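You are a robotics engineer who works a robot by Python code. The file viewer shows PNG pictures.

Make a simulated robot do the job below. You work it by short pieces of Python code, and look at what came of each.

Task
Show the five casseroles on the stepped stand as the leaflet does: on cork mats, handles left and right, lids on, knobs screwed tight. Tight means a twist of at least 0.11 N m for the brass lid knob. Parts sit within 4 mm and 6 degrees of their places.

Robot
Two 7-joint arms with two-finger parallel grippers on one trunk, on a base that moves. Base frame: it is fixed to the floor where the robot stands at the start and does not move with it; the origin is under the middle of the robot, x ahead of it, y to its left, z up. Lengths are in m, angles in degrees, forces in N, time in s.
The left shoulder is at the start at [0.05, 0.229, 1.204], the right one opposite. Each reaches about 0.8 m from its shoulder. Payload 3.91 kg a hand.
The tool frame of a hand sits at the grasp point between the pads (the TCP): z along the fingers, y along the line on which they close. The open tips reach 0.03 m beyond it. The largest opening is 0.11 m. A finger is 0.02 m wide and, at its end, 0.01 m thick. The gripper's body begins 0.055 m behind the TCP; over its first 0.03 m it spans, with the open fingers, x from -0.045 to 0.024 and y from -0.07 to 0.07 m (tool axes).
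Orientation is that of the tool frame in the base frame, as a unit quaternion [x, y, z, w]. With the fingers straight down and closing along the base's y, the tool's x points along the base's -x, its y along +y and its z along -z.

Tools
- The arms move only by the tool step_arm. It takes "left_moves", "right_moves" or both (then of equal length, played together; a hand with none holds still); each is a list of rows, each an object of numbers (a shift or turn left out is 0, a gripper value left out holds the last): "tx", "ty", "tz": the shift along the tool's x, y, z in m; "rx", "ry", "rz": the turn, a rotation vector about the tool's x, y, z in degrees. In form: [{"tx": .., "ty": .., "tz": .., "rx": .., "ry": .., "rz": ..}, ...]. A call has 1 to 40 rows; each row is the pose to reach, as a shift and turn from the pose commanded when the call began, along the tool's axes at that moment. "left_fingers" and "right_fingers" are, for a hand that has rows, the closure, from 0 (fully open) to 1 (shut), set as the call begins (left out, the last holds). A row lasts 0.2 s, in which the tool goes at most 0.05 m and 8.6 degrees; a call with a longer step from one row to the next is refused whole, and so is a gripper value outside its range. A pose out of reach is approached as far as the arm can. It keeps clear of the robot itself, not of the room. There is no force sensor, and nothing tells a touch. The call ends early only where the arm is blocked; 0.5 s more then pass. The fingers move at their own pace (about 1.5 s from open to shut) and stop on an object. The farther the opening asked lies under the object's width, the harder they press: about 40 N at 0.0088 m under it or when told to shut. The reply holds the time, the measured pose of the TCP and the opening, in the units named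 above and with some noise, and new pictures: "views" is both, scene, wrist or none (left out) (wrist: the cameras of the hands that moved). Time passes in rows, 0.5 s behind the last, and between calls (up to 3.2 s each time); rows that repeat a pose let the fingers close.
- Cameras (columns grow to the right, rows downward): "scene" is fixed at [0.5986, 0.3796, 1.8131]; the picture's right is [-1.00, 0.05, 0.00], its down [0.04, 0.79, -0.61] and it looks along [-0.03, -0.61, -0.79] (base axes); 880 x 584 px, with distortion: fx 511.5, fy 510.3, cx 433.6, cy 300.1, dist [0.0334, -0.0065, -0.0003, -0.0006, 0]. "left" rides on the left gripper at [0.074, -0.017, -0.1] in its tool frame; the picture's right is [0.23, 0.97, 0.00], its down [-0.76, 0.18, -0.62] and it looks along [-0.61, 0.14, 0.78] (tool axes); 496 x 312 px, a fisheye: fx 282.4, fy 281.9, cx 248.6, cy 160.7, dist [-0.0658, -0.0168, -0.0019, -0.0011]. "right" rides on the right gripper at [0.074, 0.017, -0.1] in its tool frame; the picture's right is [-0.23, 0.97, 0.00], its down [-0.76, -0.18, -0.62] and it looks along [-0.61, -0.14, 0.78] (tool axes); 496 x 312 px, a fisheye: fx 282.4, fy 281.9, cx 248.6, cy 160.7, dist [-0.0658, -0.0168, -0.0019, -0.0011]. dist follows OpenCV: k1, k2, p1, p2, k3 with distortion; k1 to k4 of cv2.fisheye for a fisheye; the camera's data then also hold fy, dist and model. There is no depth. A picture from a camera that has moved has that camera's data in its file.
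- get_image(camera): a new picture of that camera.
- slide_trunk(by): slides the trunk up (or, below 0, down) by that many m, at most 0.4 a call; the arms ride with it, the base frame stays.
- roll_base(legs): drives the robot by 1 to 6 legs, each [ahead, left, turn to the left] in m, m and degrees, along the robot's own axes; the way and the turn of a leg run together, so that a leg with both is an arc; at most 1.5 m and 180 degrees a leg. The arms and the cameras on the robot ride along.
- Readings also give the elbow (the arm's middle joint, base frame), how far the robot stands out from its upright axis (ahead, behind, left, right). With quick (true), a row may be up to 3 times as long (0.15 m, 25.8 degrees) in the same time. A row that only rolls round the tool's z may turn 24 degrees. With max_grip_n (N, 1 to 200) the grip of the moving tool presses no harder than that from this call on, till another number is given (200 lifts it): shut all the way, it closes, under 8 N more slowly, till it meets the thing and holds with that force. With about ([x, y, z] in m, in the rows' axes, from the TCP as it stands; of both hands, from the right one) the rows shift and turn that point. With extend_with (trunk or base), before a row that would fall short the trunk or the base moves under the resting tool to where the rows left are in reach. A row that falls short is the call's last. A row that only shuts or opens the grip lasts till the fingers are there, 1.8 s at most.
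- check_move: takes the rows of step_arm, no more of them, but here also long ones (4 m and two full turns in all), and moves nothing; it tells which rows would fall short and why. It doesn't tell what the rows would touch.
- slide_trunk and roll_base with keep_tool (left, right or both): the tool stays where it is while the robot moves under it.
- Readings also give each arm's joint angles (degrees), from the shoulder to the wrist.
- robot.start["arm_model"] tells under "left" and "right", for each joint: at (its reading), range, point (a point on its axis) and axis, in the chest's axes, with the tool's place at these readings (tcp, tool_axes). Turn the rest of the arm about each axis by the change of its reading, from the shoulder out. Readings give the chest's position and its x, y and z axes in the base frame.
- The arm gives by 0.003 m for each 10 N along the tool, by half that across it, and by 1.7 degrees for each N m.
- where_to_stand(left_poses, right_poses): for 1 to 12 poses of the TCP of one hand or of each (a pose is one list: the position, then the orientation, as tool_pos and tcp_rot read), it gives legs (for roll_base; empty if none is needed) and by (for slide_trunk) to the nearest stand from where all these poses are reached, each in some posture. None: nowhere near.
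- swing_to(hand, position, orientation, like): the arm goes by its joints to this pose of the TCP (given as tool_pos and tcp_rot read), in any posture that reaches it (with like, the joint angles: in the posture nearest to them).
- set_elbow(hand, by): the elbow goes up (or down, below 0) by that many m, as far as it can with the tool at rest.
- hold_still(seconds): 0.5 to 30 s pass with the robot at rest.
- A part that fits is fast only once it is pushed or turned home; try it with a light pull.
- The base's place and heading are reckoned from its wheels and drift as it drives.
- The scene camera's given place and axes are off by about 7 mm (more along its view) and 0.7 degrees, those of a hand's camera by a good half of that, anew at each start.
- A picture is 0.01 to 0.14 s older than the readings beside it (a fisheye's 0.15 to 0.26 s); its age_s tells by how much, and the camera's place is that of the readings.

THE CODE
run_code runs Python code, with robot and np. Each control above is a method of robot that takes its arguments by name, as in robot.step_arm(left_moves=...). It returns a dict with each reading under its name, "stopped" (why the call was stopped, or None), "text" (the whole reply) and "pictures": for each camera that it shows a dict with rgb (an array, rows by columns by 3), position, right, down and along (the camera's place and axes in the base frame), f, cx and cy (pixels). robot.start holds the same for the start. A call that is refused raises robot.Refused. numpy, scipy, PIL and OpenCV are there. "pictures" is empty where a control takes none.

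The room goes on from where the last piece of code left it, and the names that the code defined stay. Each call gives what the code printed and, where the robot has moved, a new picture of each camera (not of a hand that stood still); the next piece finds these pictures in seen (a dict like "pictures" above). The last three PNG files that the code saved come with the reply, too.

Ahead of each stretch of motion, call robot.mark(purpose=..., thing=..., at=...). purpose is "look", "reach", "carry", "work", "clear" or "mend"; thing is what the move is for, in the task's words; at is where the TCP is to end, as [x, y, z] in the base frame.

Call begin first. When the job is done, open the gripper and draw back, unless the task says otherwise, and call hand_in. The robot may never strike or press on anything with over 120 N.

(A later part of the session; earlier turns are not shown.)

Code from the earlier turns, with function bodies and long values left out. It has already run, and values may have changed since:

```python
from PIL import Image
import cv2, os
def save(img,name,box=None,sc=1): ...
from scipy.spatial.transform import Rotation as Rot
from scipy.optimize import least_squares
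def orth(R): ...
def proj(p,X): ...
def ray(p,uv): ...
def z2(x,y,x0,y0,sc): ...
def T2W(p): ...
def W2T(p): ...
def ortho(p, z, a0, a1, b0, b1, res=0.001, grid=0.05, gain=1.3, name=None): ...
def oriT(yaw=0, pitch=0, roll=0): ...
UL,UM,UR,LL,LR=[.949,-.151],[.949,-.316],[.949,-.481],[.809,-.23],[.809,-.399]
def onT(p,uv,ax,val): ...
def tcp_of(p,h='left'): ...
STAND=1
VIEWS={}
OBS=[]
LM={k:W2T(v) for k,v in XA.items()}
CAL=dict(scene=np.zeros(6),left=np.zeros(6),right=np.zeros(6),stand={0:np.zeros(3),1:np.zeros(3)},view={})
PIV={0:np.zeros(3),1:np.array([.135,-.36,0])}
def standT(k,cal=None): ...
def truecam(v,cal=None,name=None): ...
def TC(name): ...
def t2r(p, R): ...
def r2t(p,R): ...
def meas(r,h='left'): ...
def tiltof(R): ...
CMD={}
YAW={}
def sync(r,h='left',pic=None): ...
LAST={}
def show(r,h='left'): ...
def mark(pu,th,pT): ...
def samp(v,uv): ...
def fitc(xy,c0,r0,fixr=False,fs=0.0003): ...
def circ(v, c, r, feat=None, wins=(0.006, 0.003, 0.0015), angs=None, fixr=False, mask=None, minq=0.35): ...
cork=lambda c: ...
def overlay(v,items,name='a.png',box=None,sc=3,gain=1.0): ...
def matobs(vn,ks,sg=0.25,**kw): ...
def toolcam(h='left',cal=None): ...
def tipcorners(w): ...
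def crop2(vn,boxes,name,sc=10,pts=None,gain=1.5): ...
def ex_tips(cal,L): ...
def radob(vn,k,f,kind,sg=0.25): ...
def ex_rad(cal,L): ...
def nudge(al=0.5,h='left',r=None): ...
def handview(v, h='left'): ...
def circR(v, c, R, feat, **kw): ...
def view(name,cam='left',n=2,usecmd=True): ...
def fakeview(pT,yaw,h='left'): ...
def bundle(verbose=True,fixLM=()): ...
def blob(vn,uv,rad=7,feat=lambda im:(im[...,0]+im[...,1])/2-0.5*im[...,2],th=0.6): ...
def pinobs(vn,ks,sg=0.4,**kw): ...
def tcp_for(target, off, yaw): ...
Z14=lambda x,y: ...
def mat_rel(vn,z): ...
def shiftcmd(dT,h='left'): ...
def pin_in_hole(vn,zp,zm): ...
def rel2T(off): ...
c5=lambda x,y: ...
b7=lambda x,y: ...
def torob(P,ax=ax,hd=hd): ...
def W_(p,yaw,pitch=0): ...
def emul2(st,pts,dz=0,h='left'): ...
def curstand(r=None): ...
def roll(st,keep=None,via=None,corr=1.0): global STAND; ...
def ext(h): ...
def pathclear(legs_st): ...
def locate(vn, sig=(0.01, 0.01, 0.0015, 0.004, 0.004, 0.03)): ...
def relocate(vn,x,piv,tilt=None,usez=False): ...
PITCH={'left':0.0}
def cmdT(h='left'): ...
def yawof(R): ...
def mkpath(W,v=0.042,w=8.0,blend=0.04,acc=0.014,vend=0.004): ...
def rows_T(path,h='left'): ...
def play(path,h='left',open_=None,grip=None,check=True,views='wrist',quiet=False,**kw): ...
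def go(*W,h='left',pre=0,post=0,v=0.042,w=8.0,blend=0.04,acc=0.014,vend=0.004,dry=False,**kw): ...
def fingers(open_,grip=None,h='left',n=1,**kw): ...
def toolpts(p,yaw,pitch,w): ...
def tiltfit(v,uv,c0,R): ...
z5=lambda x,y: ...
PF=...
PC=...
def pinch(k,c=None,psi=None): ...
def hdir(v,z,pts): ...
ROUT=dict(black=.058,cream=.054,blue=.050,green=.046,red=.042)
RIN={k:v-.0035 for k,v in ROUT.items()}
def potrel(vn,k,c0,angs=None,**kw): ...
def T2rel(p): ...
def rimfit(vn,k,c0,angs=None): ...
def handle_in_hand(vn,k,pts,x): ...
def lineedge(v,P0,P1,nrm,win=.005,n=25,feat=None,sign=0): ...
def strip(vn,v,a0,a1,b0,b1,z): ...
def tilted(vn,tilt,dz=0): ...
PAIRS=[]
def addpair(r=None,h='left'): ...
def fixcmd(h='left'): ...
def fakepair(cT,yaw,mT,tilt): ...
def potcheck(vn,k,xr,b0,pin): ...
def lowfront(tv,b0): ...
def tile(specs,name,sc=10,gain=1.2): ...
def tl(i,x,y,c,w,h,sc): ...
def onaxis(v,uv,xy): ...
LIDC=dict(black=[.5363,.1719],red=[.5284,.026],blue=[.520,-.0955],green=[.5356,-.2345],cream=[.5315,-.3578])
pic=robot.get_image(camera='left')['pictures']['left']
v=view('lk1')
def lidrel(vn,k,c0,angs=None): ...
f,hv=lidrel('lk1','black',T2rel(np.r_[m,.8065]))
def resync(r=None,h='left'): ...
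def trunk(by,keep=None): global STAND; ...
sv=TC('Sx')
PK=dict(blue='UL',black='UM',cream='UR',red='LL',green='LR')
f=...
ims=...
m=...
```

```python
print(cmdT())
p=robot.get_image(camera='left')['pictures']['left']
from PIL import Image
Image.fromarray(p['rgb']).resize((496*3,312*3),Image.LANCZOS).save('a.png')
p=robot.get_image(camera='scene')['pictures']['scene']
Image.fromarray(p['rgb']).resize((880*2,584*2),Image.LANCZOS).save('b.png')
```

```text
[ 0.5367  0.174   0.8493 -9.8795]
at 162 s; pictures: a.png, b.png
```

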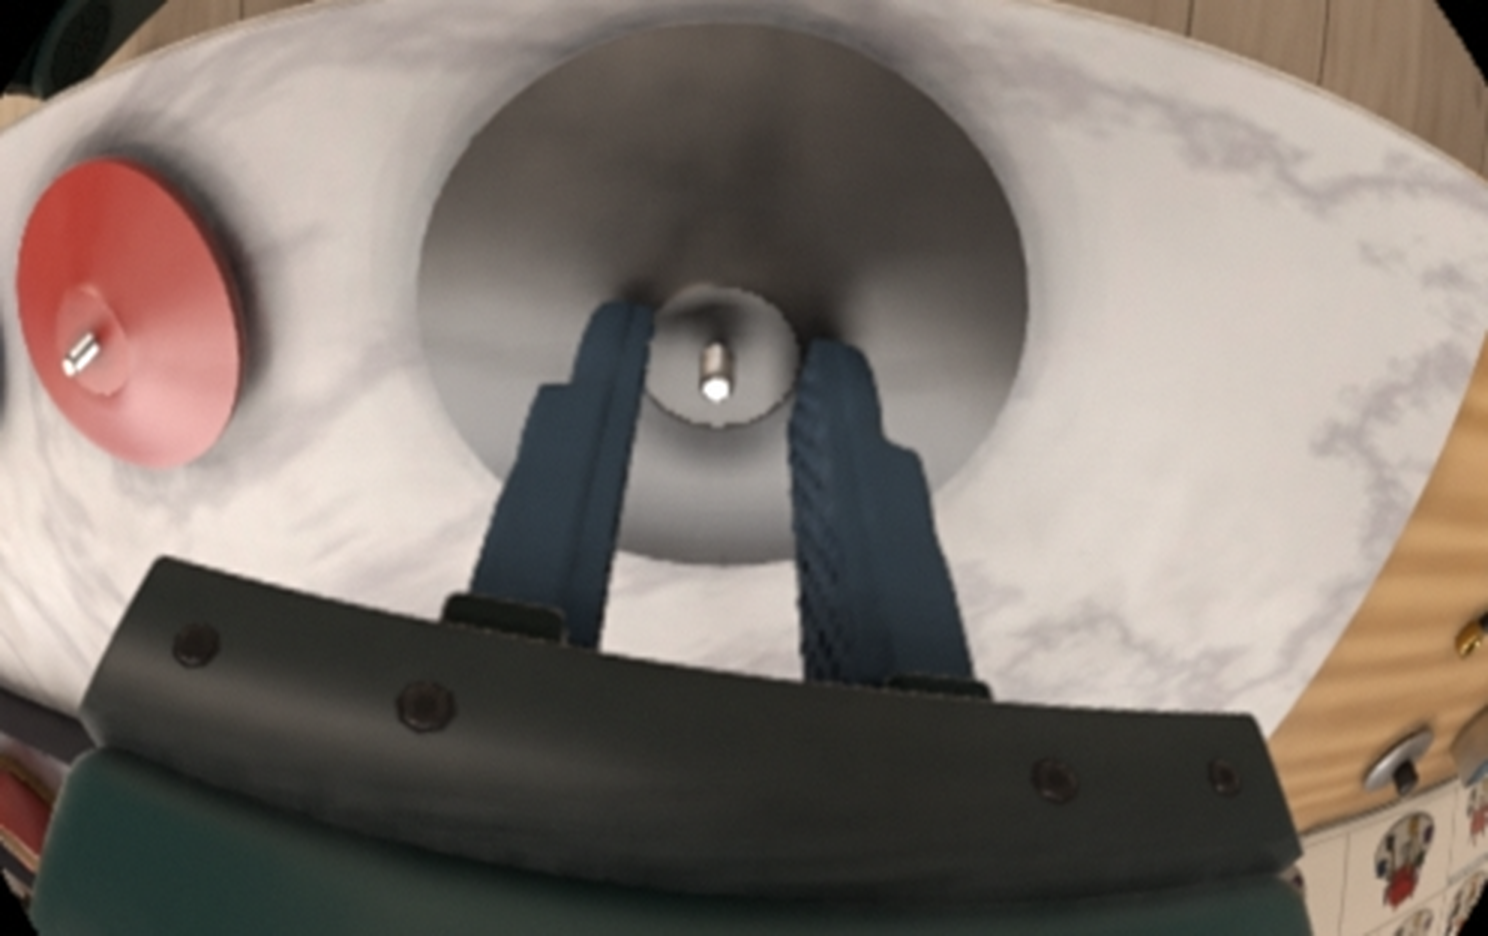

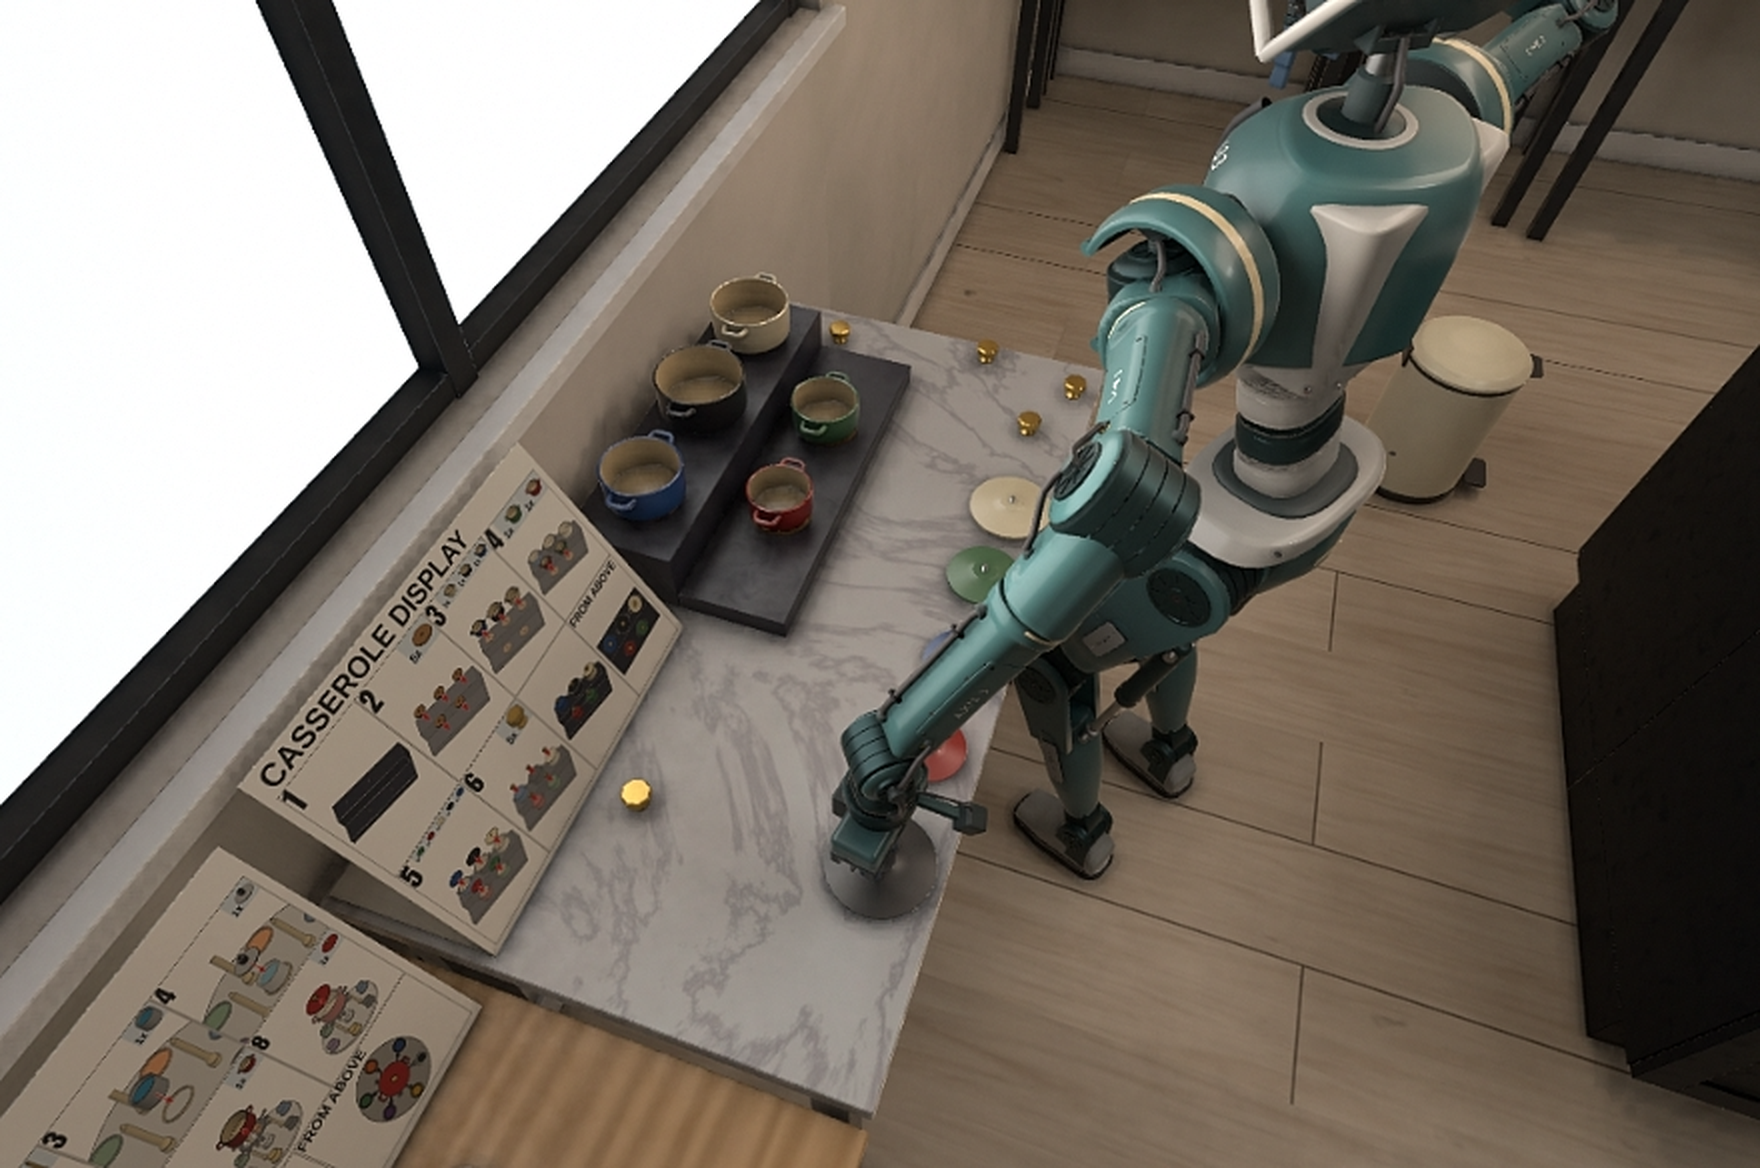

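```python
c=rel2T([-.0006,-.0011,0]); P=np.r_[c[:2],.8468,cmdT()[3]]
mark('reach','black lid',P)
go(P,post=0)
r=fingers(0.0,200)
view('lk2'); f,hv=lidrel('lk2','black',[0,0,-.039])
overlay(hv,[(f['c'],ROUT['black']+.0005)],'a.png',sc=3)
```

```text
t 162.3 stop None | meas [0.5365 0.1743 0.8491] yaw -9.72 tilt [0.34 0.04] | cmd [ 0.5359  0.173   0.8468 -9.8795] | d(mm) [0.6 1.3 2.3] | w 0.0261 
   q [70.2, 124.8, -134.2, 82.2, 123.3, -34.8, -46.7] elbow [0.4039 0.0567 1.2753] chest z 1.2331
t 163.2 stop stopped in row 1 (left hand): the arm was blocked; the commanded pose is now the measured one | meas [0.5371 0.1777 0.8499] yaw -9.50 tilt [ 0.03 -0.23] | cmd [ 0.5359  0.173   0.8468 -9.8795] | d(mm) [1.2 4.7 3.1] | w 0.0132 
   q [69.3, 125.1, -133.3, 82.5, 123.2, -35.3, -46.1] elbow [0.4035 0.0574 1.2796] chest z 1.2321
Traceback (most recent call last):
  File "code101", line 4, in <module>
    r=fingers(0.0,200)
  File "code50", line 63, in fingers
    if r['stopped']: raise RuntimeError(r['stopped'])
                     ^^^^^^^^^^^^^^^^^^^^^^^^^^^^^^^^
RuntimeError: stopped in row 1 (left hand): the arm was blocked; the commanded pose is now the measured one
at 163 s; pictures: scene, right, left
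```

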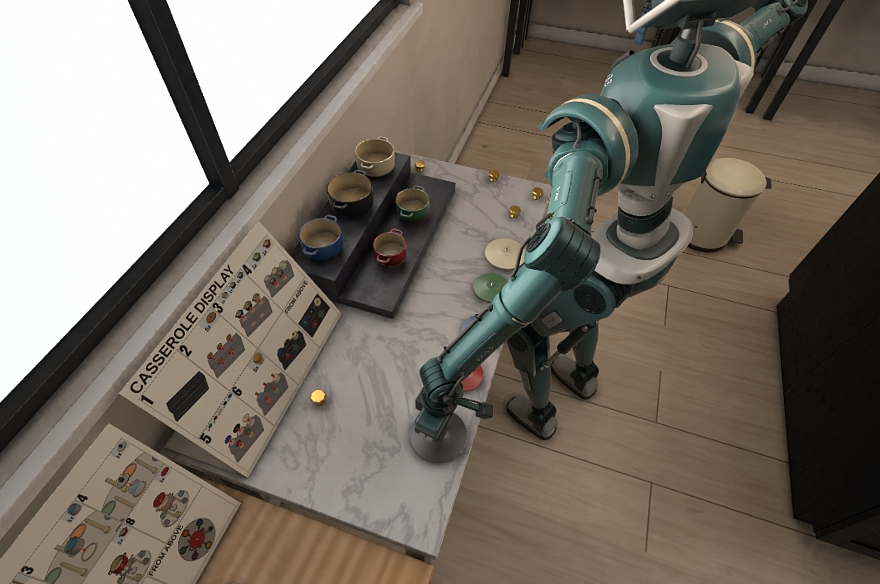

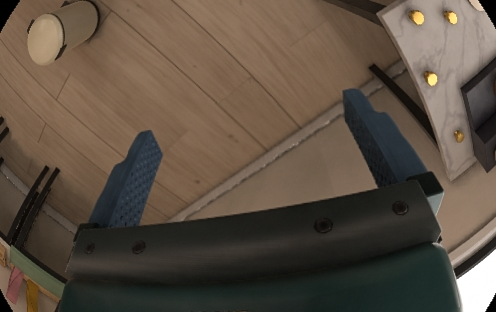

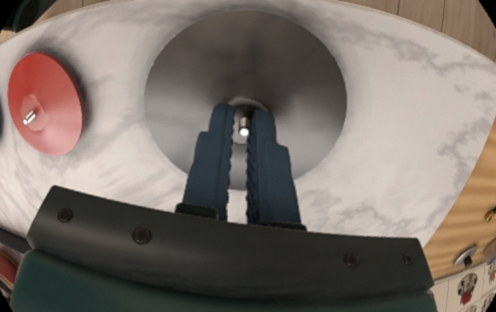

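```python
r=LAST['r']; print(r['text'])
resync()
view('lk2'); f,hv=lidrel('lk2','black',[0,-.002,-.041])
overlay(hv,[(f['c'],ROUT['black']+.0005),(f['c']+[0,0,.008],.0137,(255,0,0)),(f['c']+[0,0,.019],.0025,(255,255,0))],'a.png',sc=3)
save(VIEWS['lk2']['rgb'],'b.png',(190,70,310,170),10)
am=robot.start['arm_model']['left']; print([(j['range']) for j in am['joints']] if 'joints' in am else am)
```

```text
t: 163.2
left_tool_pos: [0.5669, -0.0508, 0.8499]
left_tcp_rot: [0.282, 0.959, -0.002, 0.0]
left_gripper_width: 0.0132
left_joint angles: [69.3, 125.1, -133.3, 82.5, 123.2, -35.3, -46.1]
left_elbow: [0.3966, -0.1085, 1.2796]
right_tool_pos: [-0.057, -0.9478, 1.1968]
right_tcp_rot: [0.438, 0.899, 0.0, 0.001]
right_gripper_width: 0.1098
right_joint angles: [45.4, 92.2, -11.8, 125.9, -67.4, 115.6, -140.0]
right_elbow: [-0.3105, -0.8742, 1.2515]
left joints allow a turn about the tool's z of: [130.0, -240.0]
trunk travel left (down, up): [-0.452, 0.051]
robot x, y, heading: [0.0733, -0.5024, -51.9]
stands out: [0.323, 0.295, 0.723, 0.603]
chest position: [0.0737, -0.4984, 1.2321]
chest axes: [[0.6167, -0.7872, 0.0001], [0.7872, 0.6167, 0.001], [-0.0008, -0.0005, 1.0]]
stopped in row 1 (left hand): the arm was blocked; the commanded pose is now the measured one
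resync [ 0.5375  0.1771  0.8492 -9.4485]
lk2 lid [ 0.0004  0.0021 -0.0416] 69 0.00009
{'at': [109.95, 7.37, -79.23, 95.23, 111.3, -100.77, 91.78], 'range': [[-66.0, 170.0], [-23.0, 147.0], [-147.0, 147.0], [2.0, 144.0], [-164.0, 164.0], [-115.0, 115.0], [-172.0, 172.0]], 'point': [[0.05, 0.1646, 0.0], [0.05, 0.229, 0.0], [0.1367, 0.2409, 0.0315], [0.3401, 0.2493, 0.1093], [0.3558, 0.1558, 0.1343], [0.3496, -0.0445, 0.1725], [0.3496, -0.0445, 0.1175]], 'axis': [[0.0, -1.0, 0.0], [-0.3411, 0.0, 0.94], [-0.9322, -0.1283, -0.3383], [0.3577, -0.1853, -0.9153], [0.0305, 0.9819, -0.1869], [-0.9995, 0.031, 0.0], [0.0, 0.0, 1.0]], 'slides': [False, False, False, False, False, False, False], 'tcp': [0.3496, -0.0445, -0.0175], 'tool_axes': [[-1.0, 0.0, 0.0], [0.0, 1.0, 0.0], [0.0, 0.0, -1.0]]}
at 163 s; pictures: a.png, b.png
```

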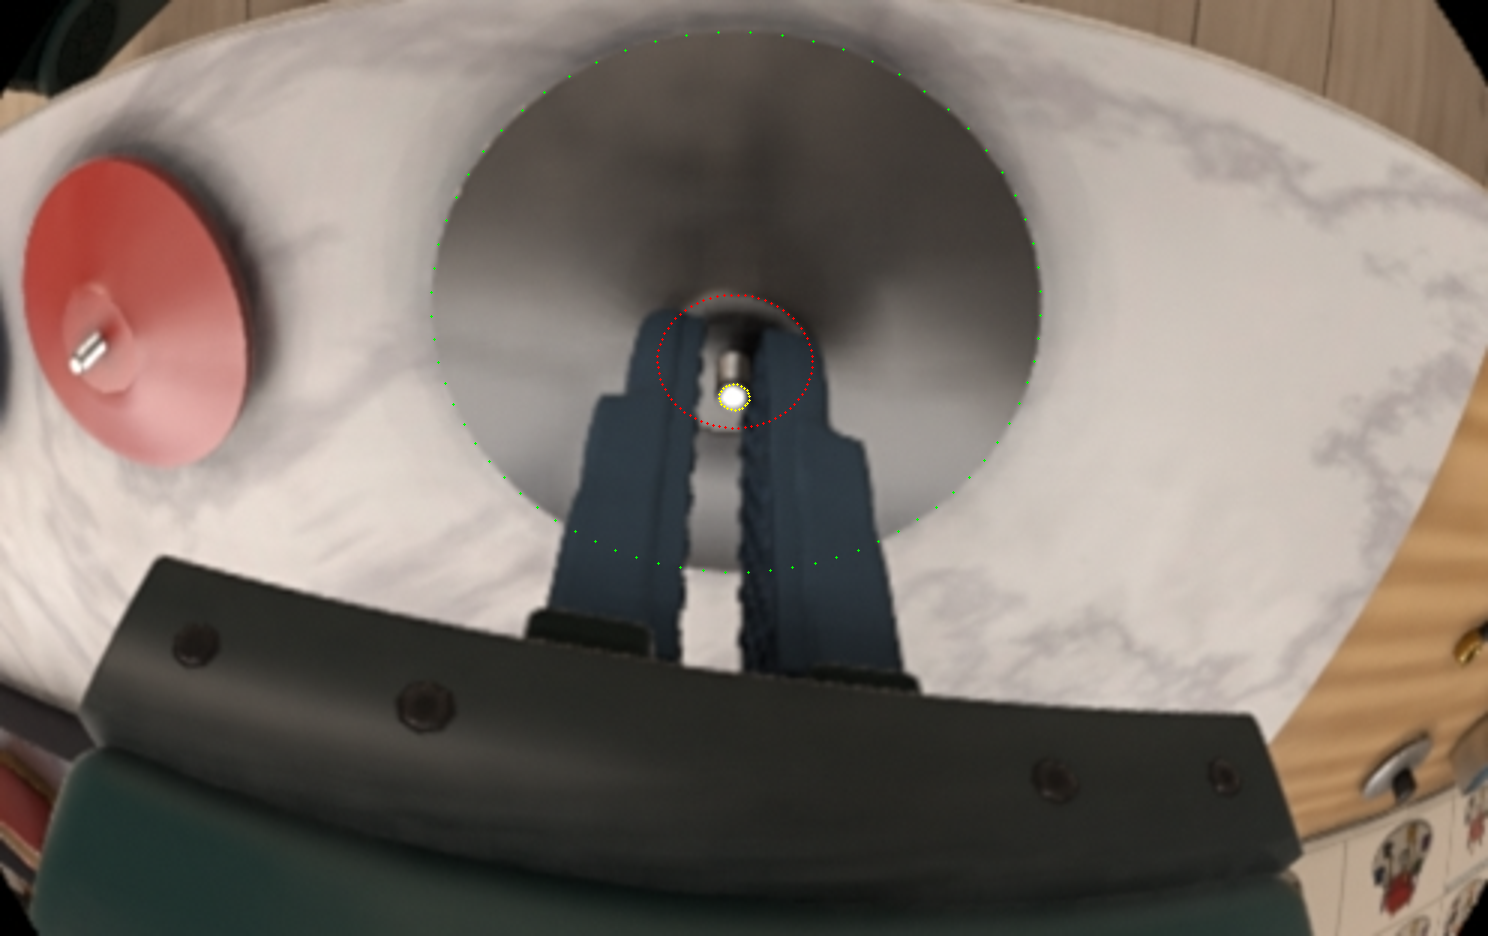

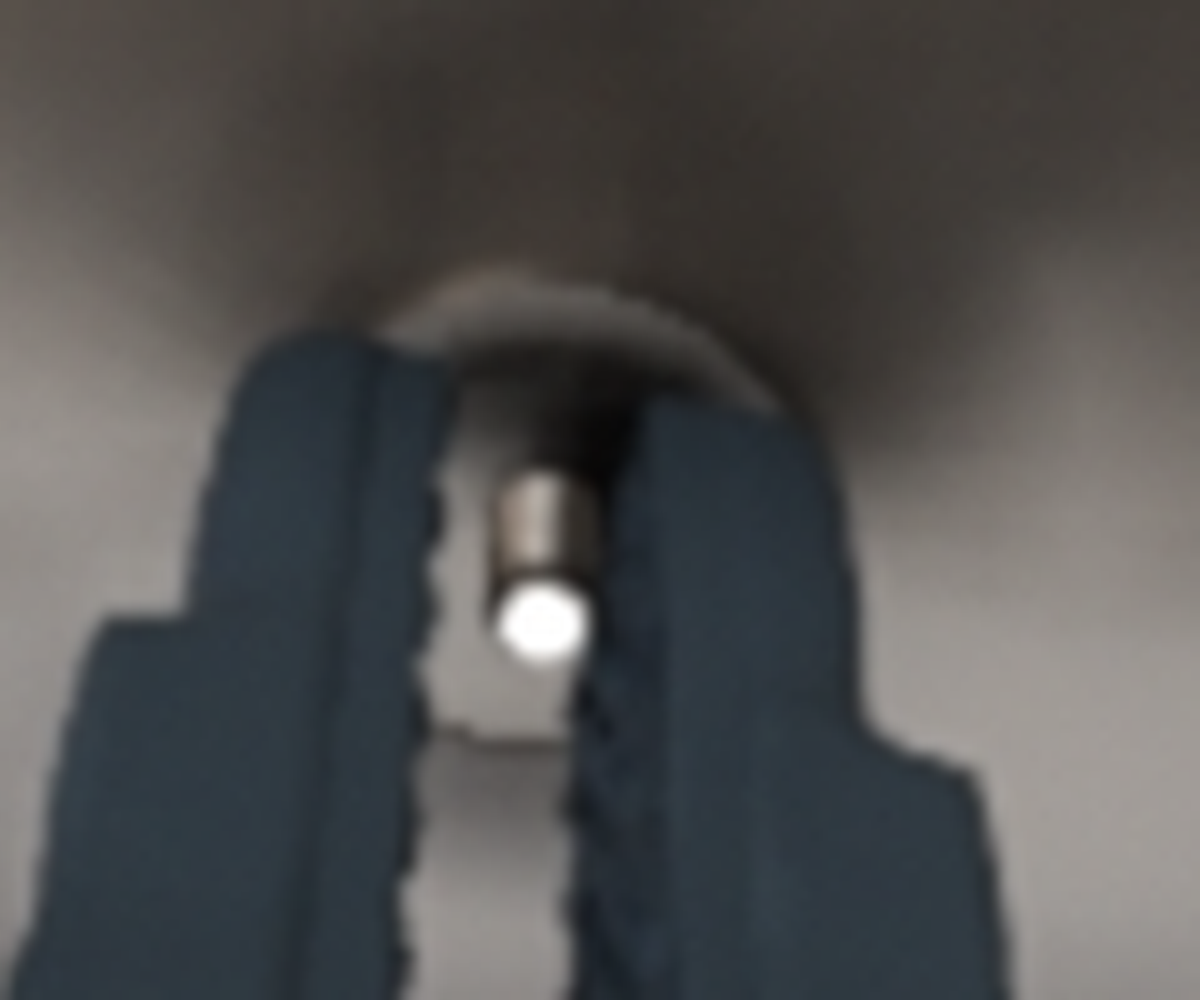

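```python
v1,v2=VIEWS['lk1'],VIEWS['lk2']
h1,h2=handview(v1),handview(v2)
g1=cv2.cvtColor(v1['rgb'],cv2.COLOR_RGB2GRAY); g2=cv2.cvtColor(v2['rgb'],cv2.COLOR_RGB2GRAY)
m=np.zeros_like(g1); m[25:180,5:130]=1; m[20:225,355:490]=1; m[195:225,275:400]=0
pts=cv2.goodFeaturesToTrack(g1,120,0.005,6,mask=m)
p2,st,err=cv2.calcOpticalFlowPyrLK(g1,g2,pts,None,winSize=(17,17),maxLevel=2)
pts=pts[:,0][st[:,0]==1]; p2=p2[:,0][st[:,0]==1]
X=onT(h1,pts,2,-.0485)
def f(x):
    R=Rot.from_rotvec(x[3:]).as_matrix(); return (proj(h2,T2W((X-x[:3])@R))-p2).ravel()
o=least_squares(f,np.zeros(6),loss='cauchy',f_scale=.3,x_scale=[.001]*3+[.005]*3)
print('hand motion mm',np.round(o.x[:3]*1000,1),'deg',np.round(np.degrees(o.x[3:]),2),np.median(abs(o.fun)),len(pts))
print('age',robot.get_image(camera='left')['pictures']['left'].get('age_s'))
print('stud top z',onaxis(h2,np.array([[244.0,131.8]]),np.array([.0004,.0021])),'stud base near edge',onaxis(h2,np.array([[244.3,116.6]]),np.array([.0004-.0025,.0021])))
for nm,uv in (('L tip inner near',(235.3,105.8)),('R tip inner near',(254.2,109.3))):
    print(nm,onT(h2,np.array([uv]),2,-.03), onT(h2,np.array([uv]),0,-.01))
print(v1['read'][0],v2['read'][0])
Image.fromarray(np.dstack([g1,g2,g2])).resize((1488,936),Image.LANCZOS).save('a.png')
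```

```text
hand motion mm [-1.1 -1.4  0.4] deg [-0.43  0.19  0.29] 0.18511990155126057 73
age 0.203
stud top z (np.float64(-0.023020233075659854), array([ 0.1, -0.3])) stud base near edge (np.float64(-0.034329617373168336), array([ 0.1, -0.7]))
L tip inner near [[-0.0095 -0.0048 -0.03  ]] [[-0.01   -0.0049 -0.0289]]
R tip inner near [[-0.0095  0.0048 -0.03  ]] [[-0.01    0.0047 -0.0291]]
[ 0.565  -0.0543  0.8495] [ 0.5671 -0.0522  0.8486]
at 163 s; pictures: a.png
```

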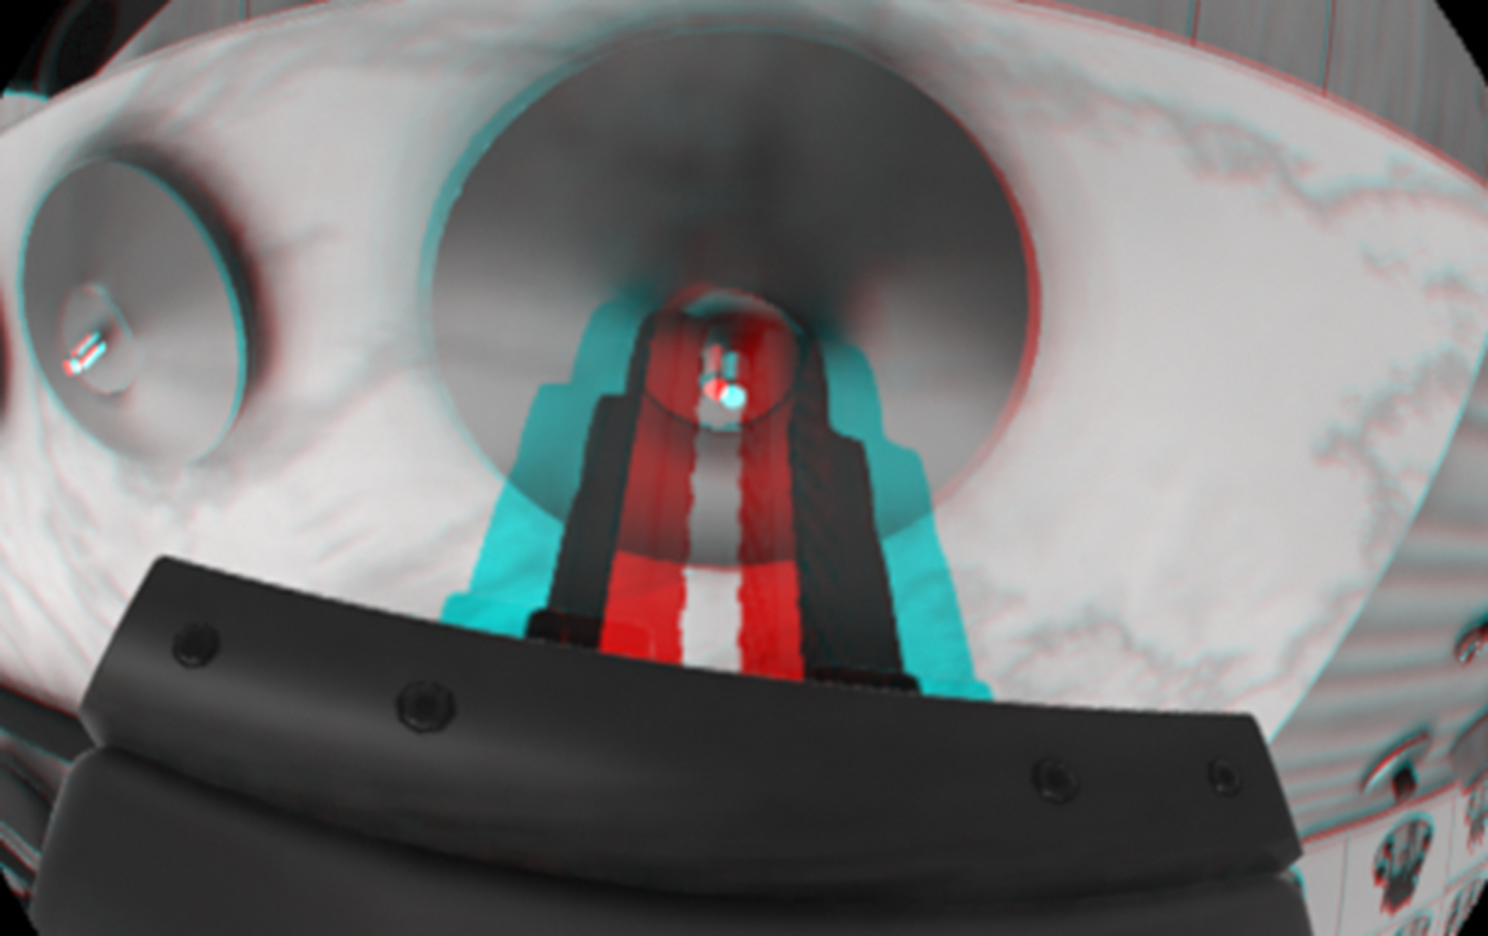

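```python
q=robot.get_image(camera='left'); print(q['text']); print({k:v for k,v in q['pictures']['left'].items() if k!='rgb'})
print(curstand())
c=cmdT()
for dz in (.005,-.002):
    go(np.r_[c[:2],c[2]+dz,c[3]],dry=True)
s=view('sK',cam='scene',n=4)
save(s['rgb'],'a.png',(380,60,740,480),3)
```

```text
taken
{'position': array([ 0.4954, -0.0262,  0.9486]), 'right': array([ 0.3355,  0.942 , -0.0042]), 'down': array([ 0.7389, -0.2603,  0.6214]), 'along': array([ 0.5843, -0.2117, -0.7834]), 'f': 282.4, 'cx': 248.6, 'cy': 160.7, 'fy': 281.9, 'dist': array([-0.0658, -0.0168, -0.0019, -0.0011]), 'model': 'fisheye', 'age_s': 0.203}
[  0.2609  -0.4284 -28.6499]
2 every row is in reach
1 every row is in reach
at 163 s; pictures: scene, a.png
```

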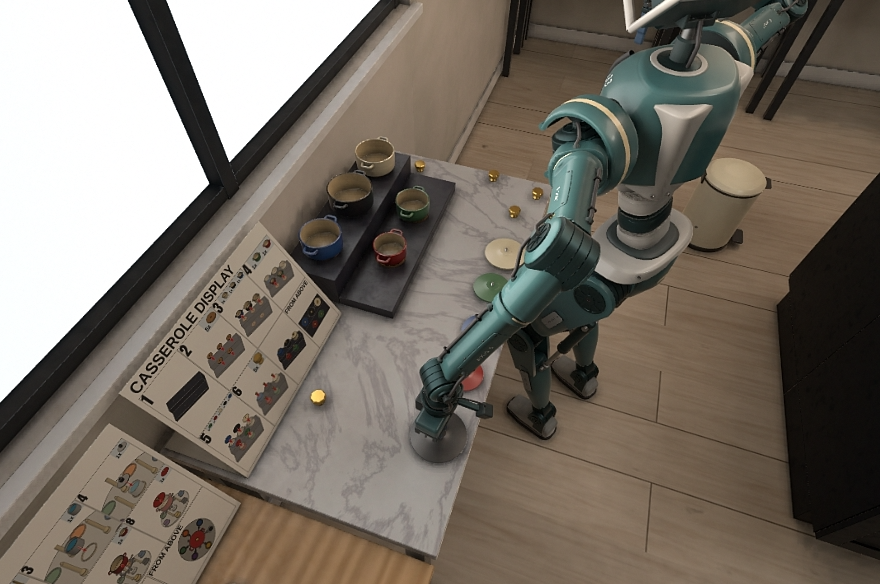

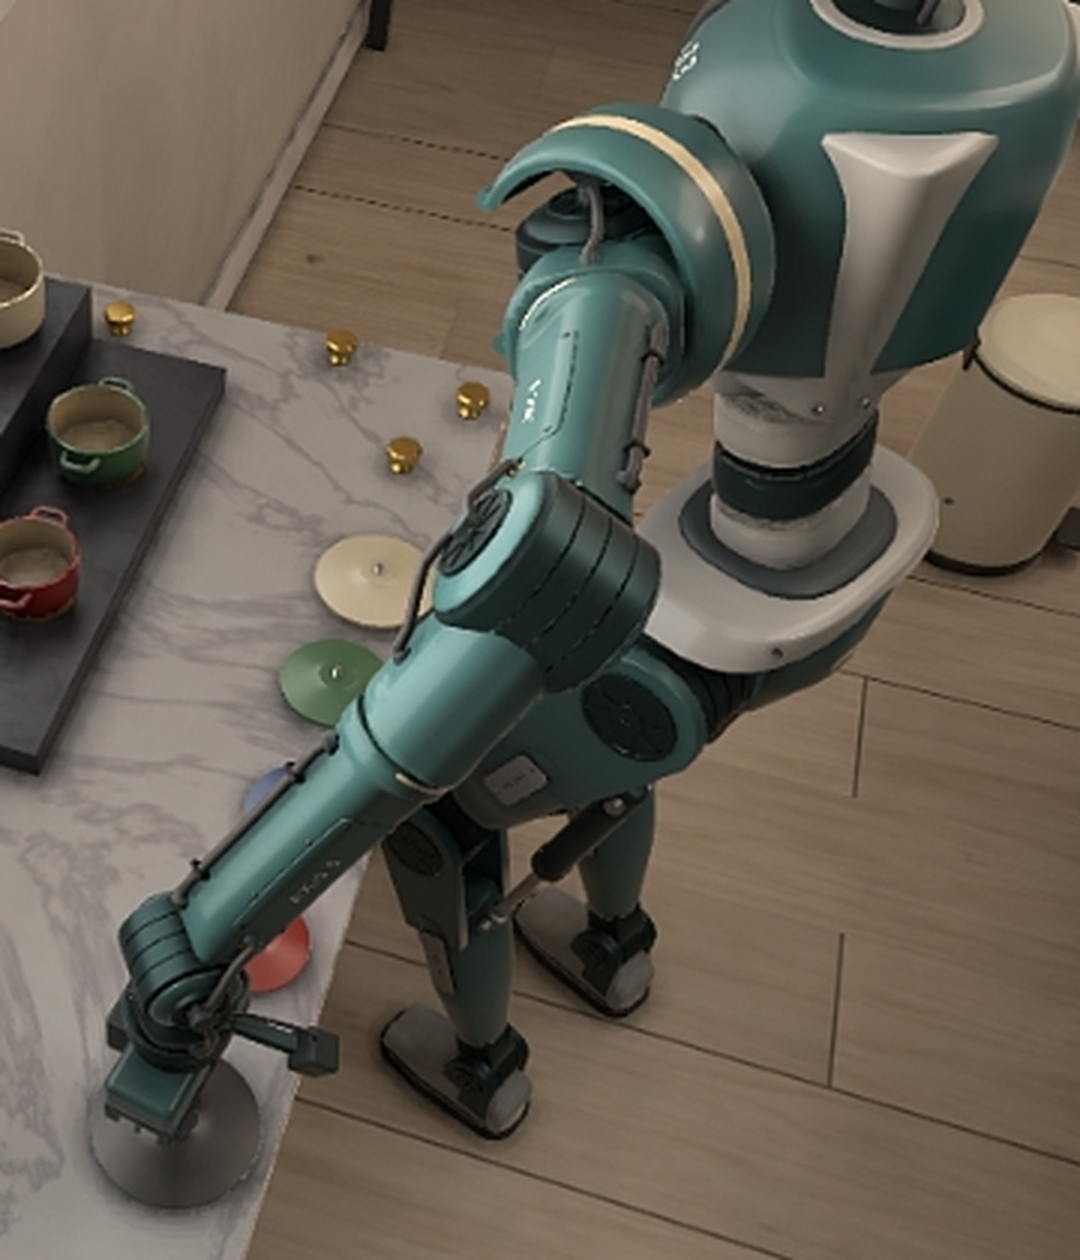

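```python
c=rel2T([0.0003,.0015,.003]); P=np.r_[c,cmdT()[3]]
mark('mend','black lid',P)
go(P,post=2,open_=.016)
view('lk3'); f,hv=lidrel('lk3','black',[0,0,-.044])
overlay(hv,[(f['c'],ROUT['black']+.0005),(f['c']+[0,0,.008],.0137,(255,0,0)),(f['c']+[0,0,.019],.0025,(255,255,0))],'a.png',sc=3)
def handmotion(n1,n2,z,m):
    v1,v2=VIEWS[n1],VIEWS[n2]; h1,h2=handview(v1),handview(v2)
    g1=cv2.cvtColor(v1['rgb'],cv2.COLOR_RGB2GRAY); g2=cv2.cvtColor(v2['rgb'],cv2.COLOR_RGB2GRAY)
    pts=cv2.goodFeaturesToTrack(g1,120,0.005,6,mask=m)
    p2,st,err=cv2.calcOpticalFlowPyrLK(g1,g2,pts,None,winSize=(17,17),maxLevel=2)
    pts=pts[:,0][st[:,0]==1]; p2=p2[:,0][st[:,0]==1]; X=onT(h1,pts,2,z)
    def f(x):
        R=Rot.from_rotvec(x[3:]).as_matrix(); return (proj(h2,T2W((X-x[:3])@R))-p2).ravel()
    o=least_squares(f,np.zeros(6),loss='cauchy',f_scale=.3,x_scale=[.001]*3+[.005]*3)
    print('hand motion mm',np.round(o.x[:3]*1000,1),'deg',np.round(np.degrees(o.x[3:]),2),np.median(abs(o.fun)),len(pts))
handmotion('lk2','lk3',-.0485,m); print(r2t(*VIEWS['lk3']['read'])[0])
```

```text
t 163.9 stop None | meas [0.5375 0.1781 0.8499] yaw -9.36 tilt [-0.11 -0.01] | cmd [ 0.538   0.1785  0.8522 -9.4485] | d(mm) [-0.5 -0.4 -2.3] | w 0.0165 
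   q [69.2, 125.0, -133.3, 82.5, 123.0, -35.1, -45.8] elbow [0.4039 0.0564 1.2785] chest z 1.2326
lk3 lid [ 0.0002  0.0033 -0.0416] 70 0.00007
hand motion mm [ 0.5  4.4 -0.8] deg [ 0.47 -0.4   0.41] 0.49309133669366645 48
[0.5376 0.1773 0.8502]
at 164 s; pictures: scene, left, a.png
```

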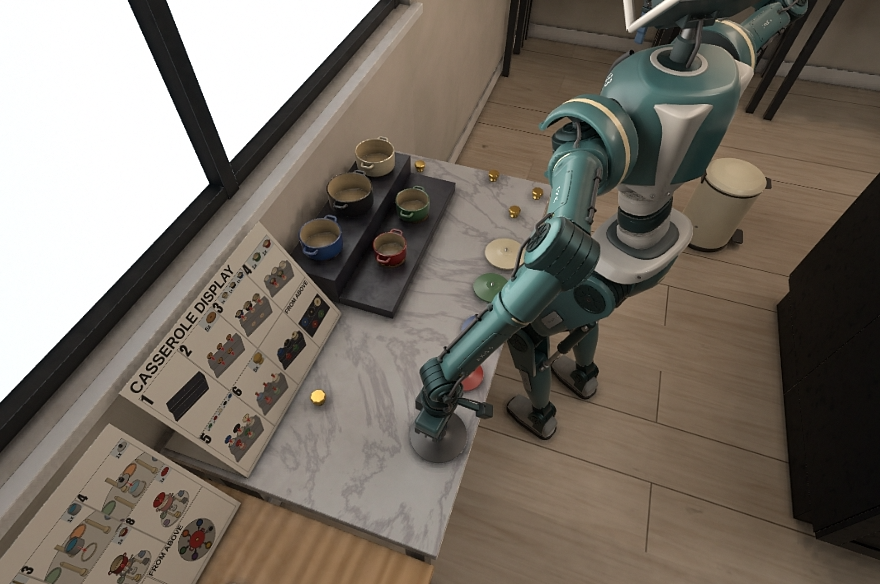

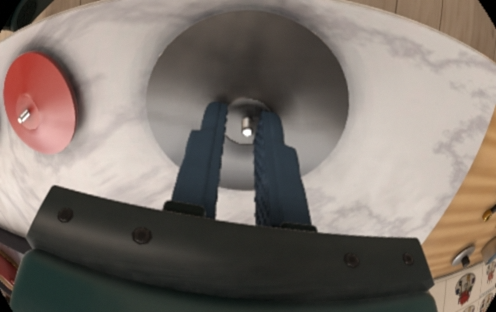

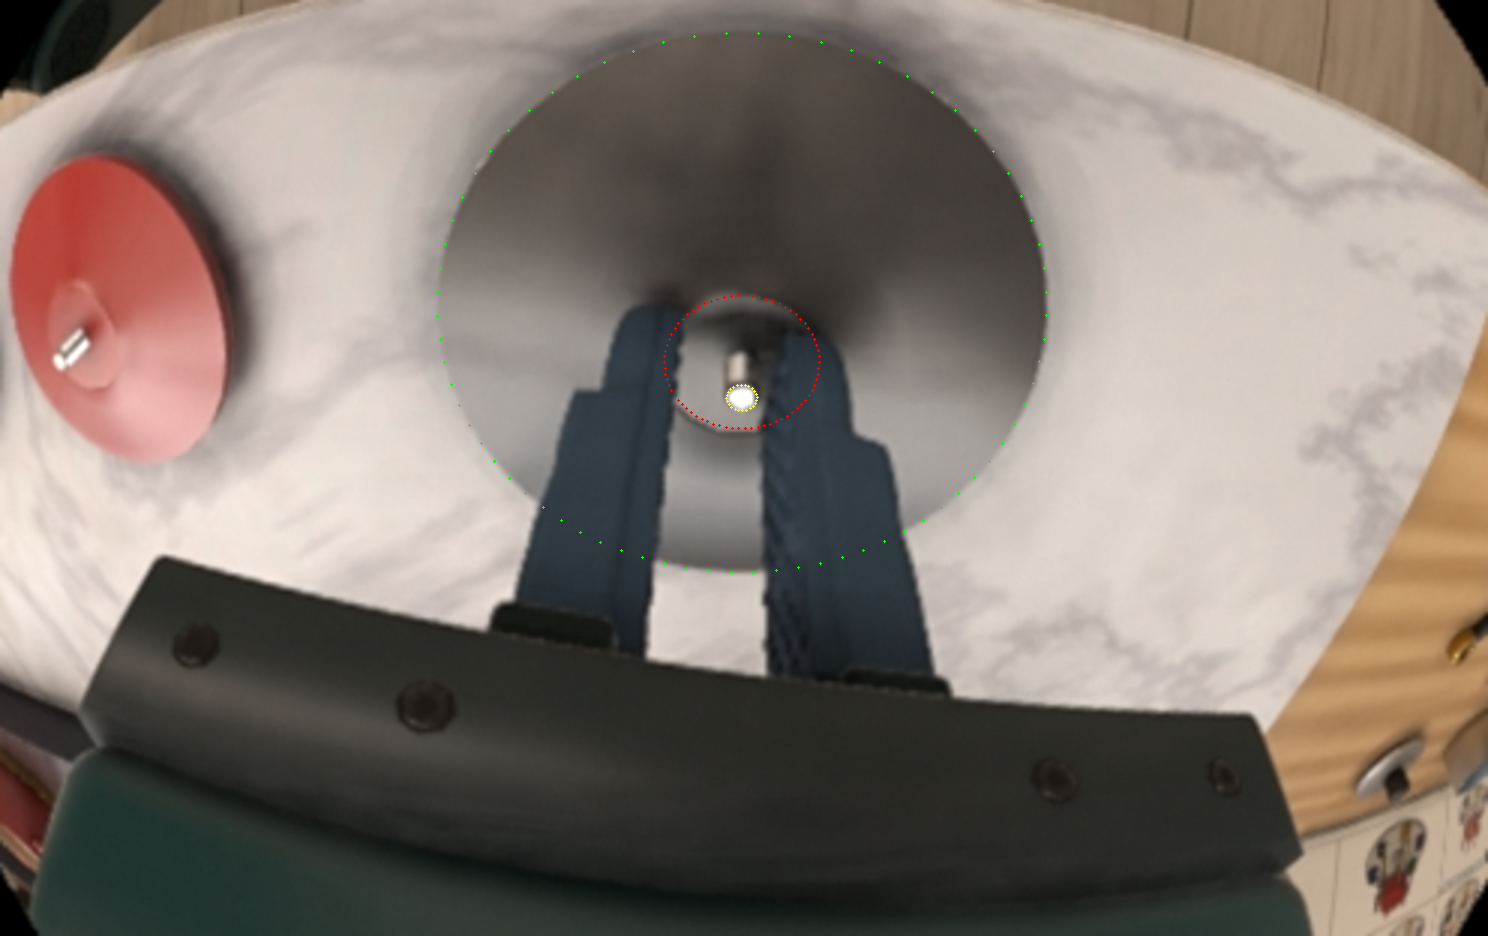

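```python
c=rel2T([0.0,.001,.007]); P=np.r_[c,cmdT()[3]]
mark('mend','black lid',P)
go(P,post=2,v=.004)
view('lk4'); f,hv=lidrel('lk4','black',[0,0.002,-.045])
overlay(hv,[(f['c'],ROUT['black']+.0005),(f['c']+[0,0,.008],.0137,(255,0,0)),(f['c']+[0,0,.019],.0025,(255,255,0))],'a.png',sc=3)
handmotion('lk3','lk4',-.0485,m); print(r2t(*VIEWS['lk4']['read'])[0])
```

```text
t 164.8 stop None | meas [0.5381 0.1783 0.8551] yaw -9.61 tilt [ 0.01 -0.11] | cmd [ 0.5382  0.1795  0.8592 -9.4485] | d(mm) [-0.  -1.2 -4.1] | w 0.0164 
   q [68.4, 125.5, -131.9, 82.9, 122.9, -36.0, -45.9] elbow [0.4023 0.0601 1.2828] chest z 1.2313
lk4 lid [-0.0014  0.0025 -0.0472] 75 0.00011
hand motion mm [2.1 0.8 5.9] deg [-0.12  0.7   0.03] 0.6541112346099709 56
[0.5386 0.1777 0.8552]
at 165 s; pictures: scene, left, a.png
```

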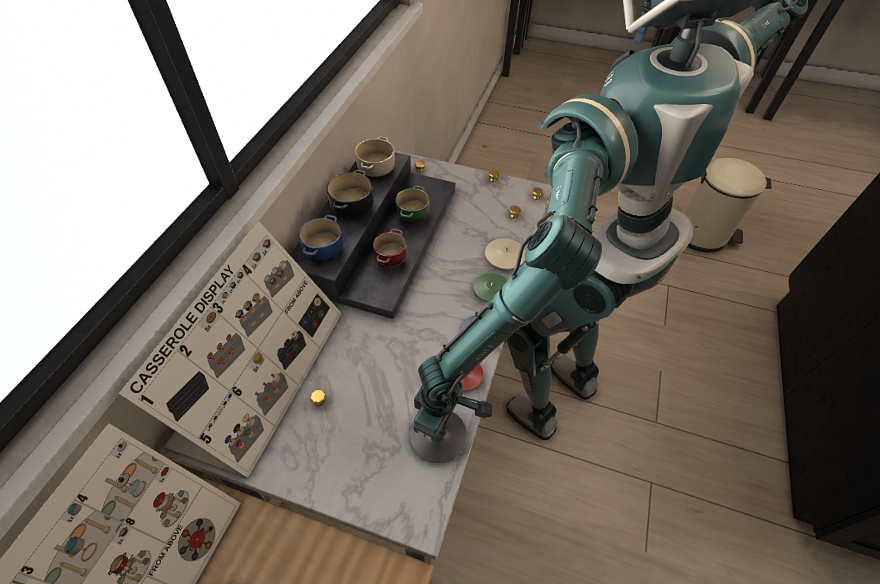

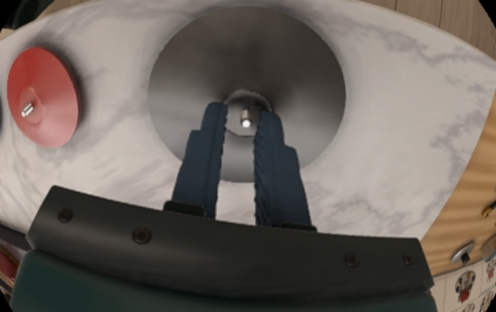

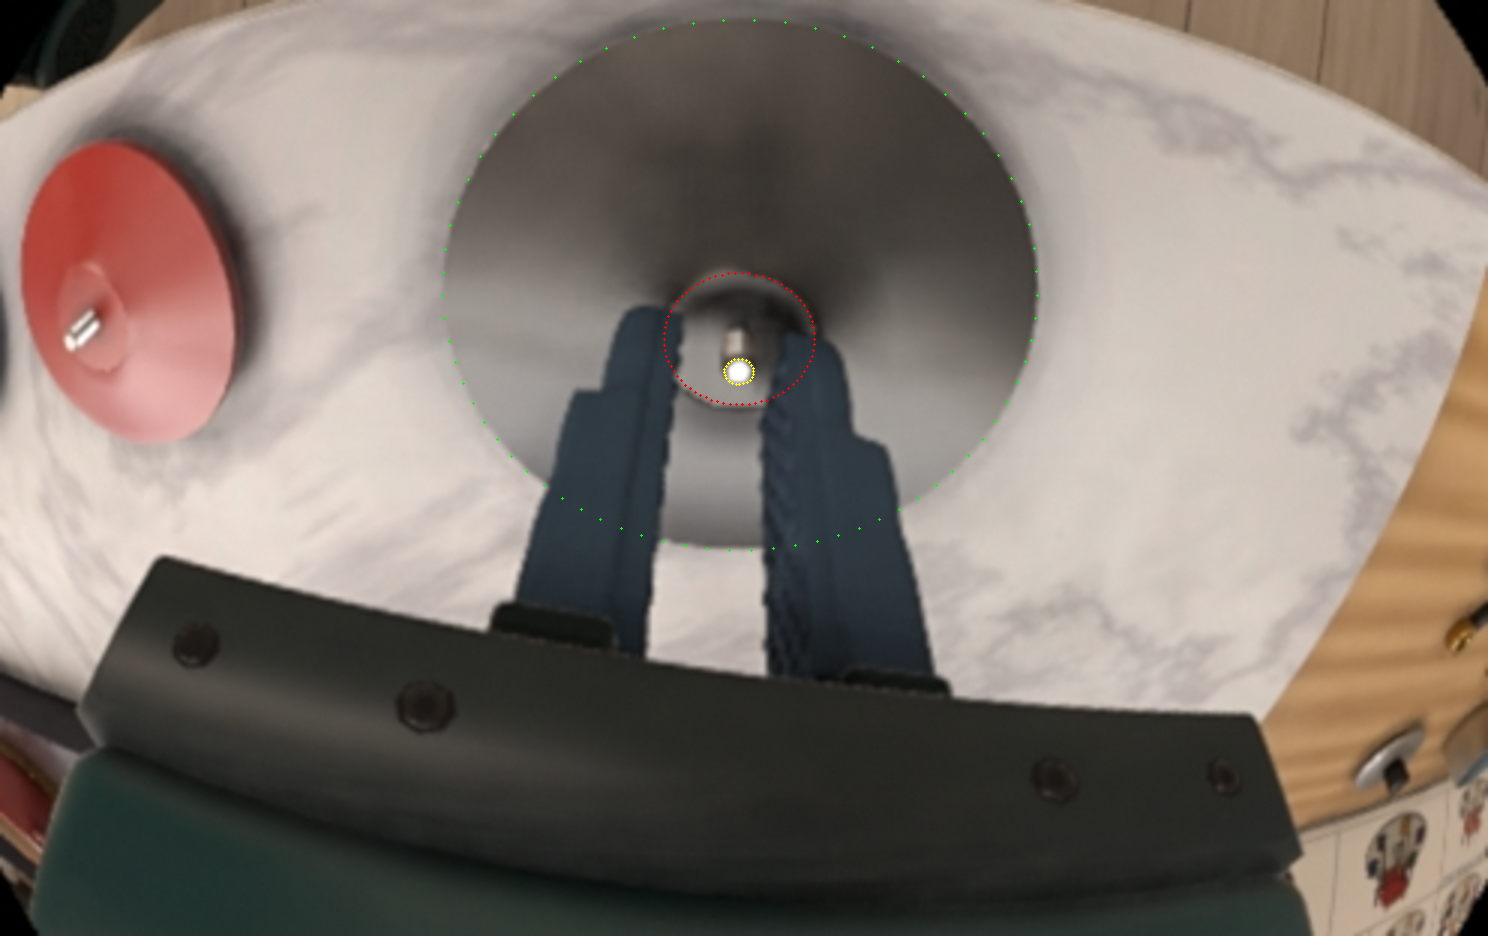

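```python
resync()
c=rel2T([-.0014,.0025,-.0044]); P=np.r_[c,cmdT()[3]]
mark('reach','black lid',P)
go(P,post=1)
r=fingers(0.0,200)
view('lk5'); f,hv=lidrel('lk5','black',[0,0,-.043])
overlay(hv,[(f['c'],ROUT['black']+.0005),(f['c']+[0,0,.019],.0025,(255,255,0))],'a.png',sc=3)
```

```text
resync [ 0.5384  0.178   0.8551 -9.4895]
t 165.6 stop None | meas [0.5363 0.1808 0.8499] yaw -9.61 tilt [ 0.01 -0.11] | cmd [ 0.5374  0.1807  0.8507 -9.4895] | d(mm) [-1.1  0.1 -0.8] | w 0.0164 
   q [69.7, 125.3, -133.2, 81.9, 123.1, -35.8, -46.6] elbow [0.3979 0.0564 1.2784] chest z 1.2313
t 166.4 stop None | meas [0.5363 0.181  0.8501] yaw -9.61 tilt [0. 0.] | cmd [ 0.5374  0.1807  0.8507 -9.4895] | d(mm) [-1.1  0.3 -0.6] | w 0.005 
   q [69.7, 125.3, -133.2, 81.9, 123.1, -35.8, -46.6] elbow [0.3979 0.0564 1.2784] chest z 1.2313
lk5 lid [ 0.0008  0.0003 -0.0428] 66 0.00008
at 166 s; pictures: scene, left, a.png
```

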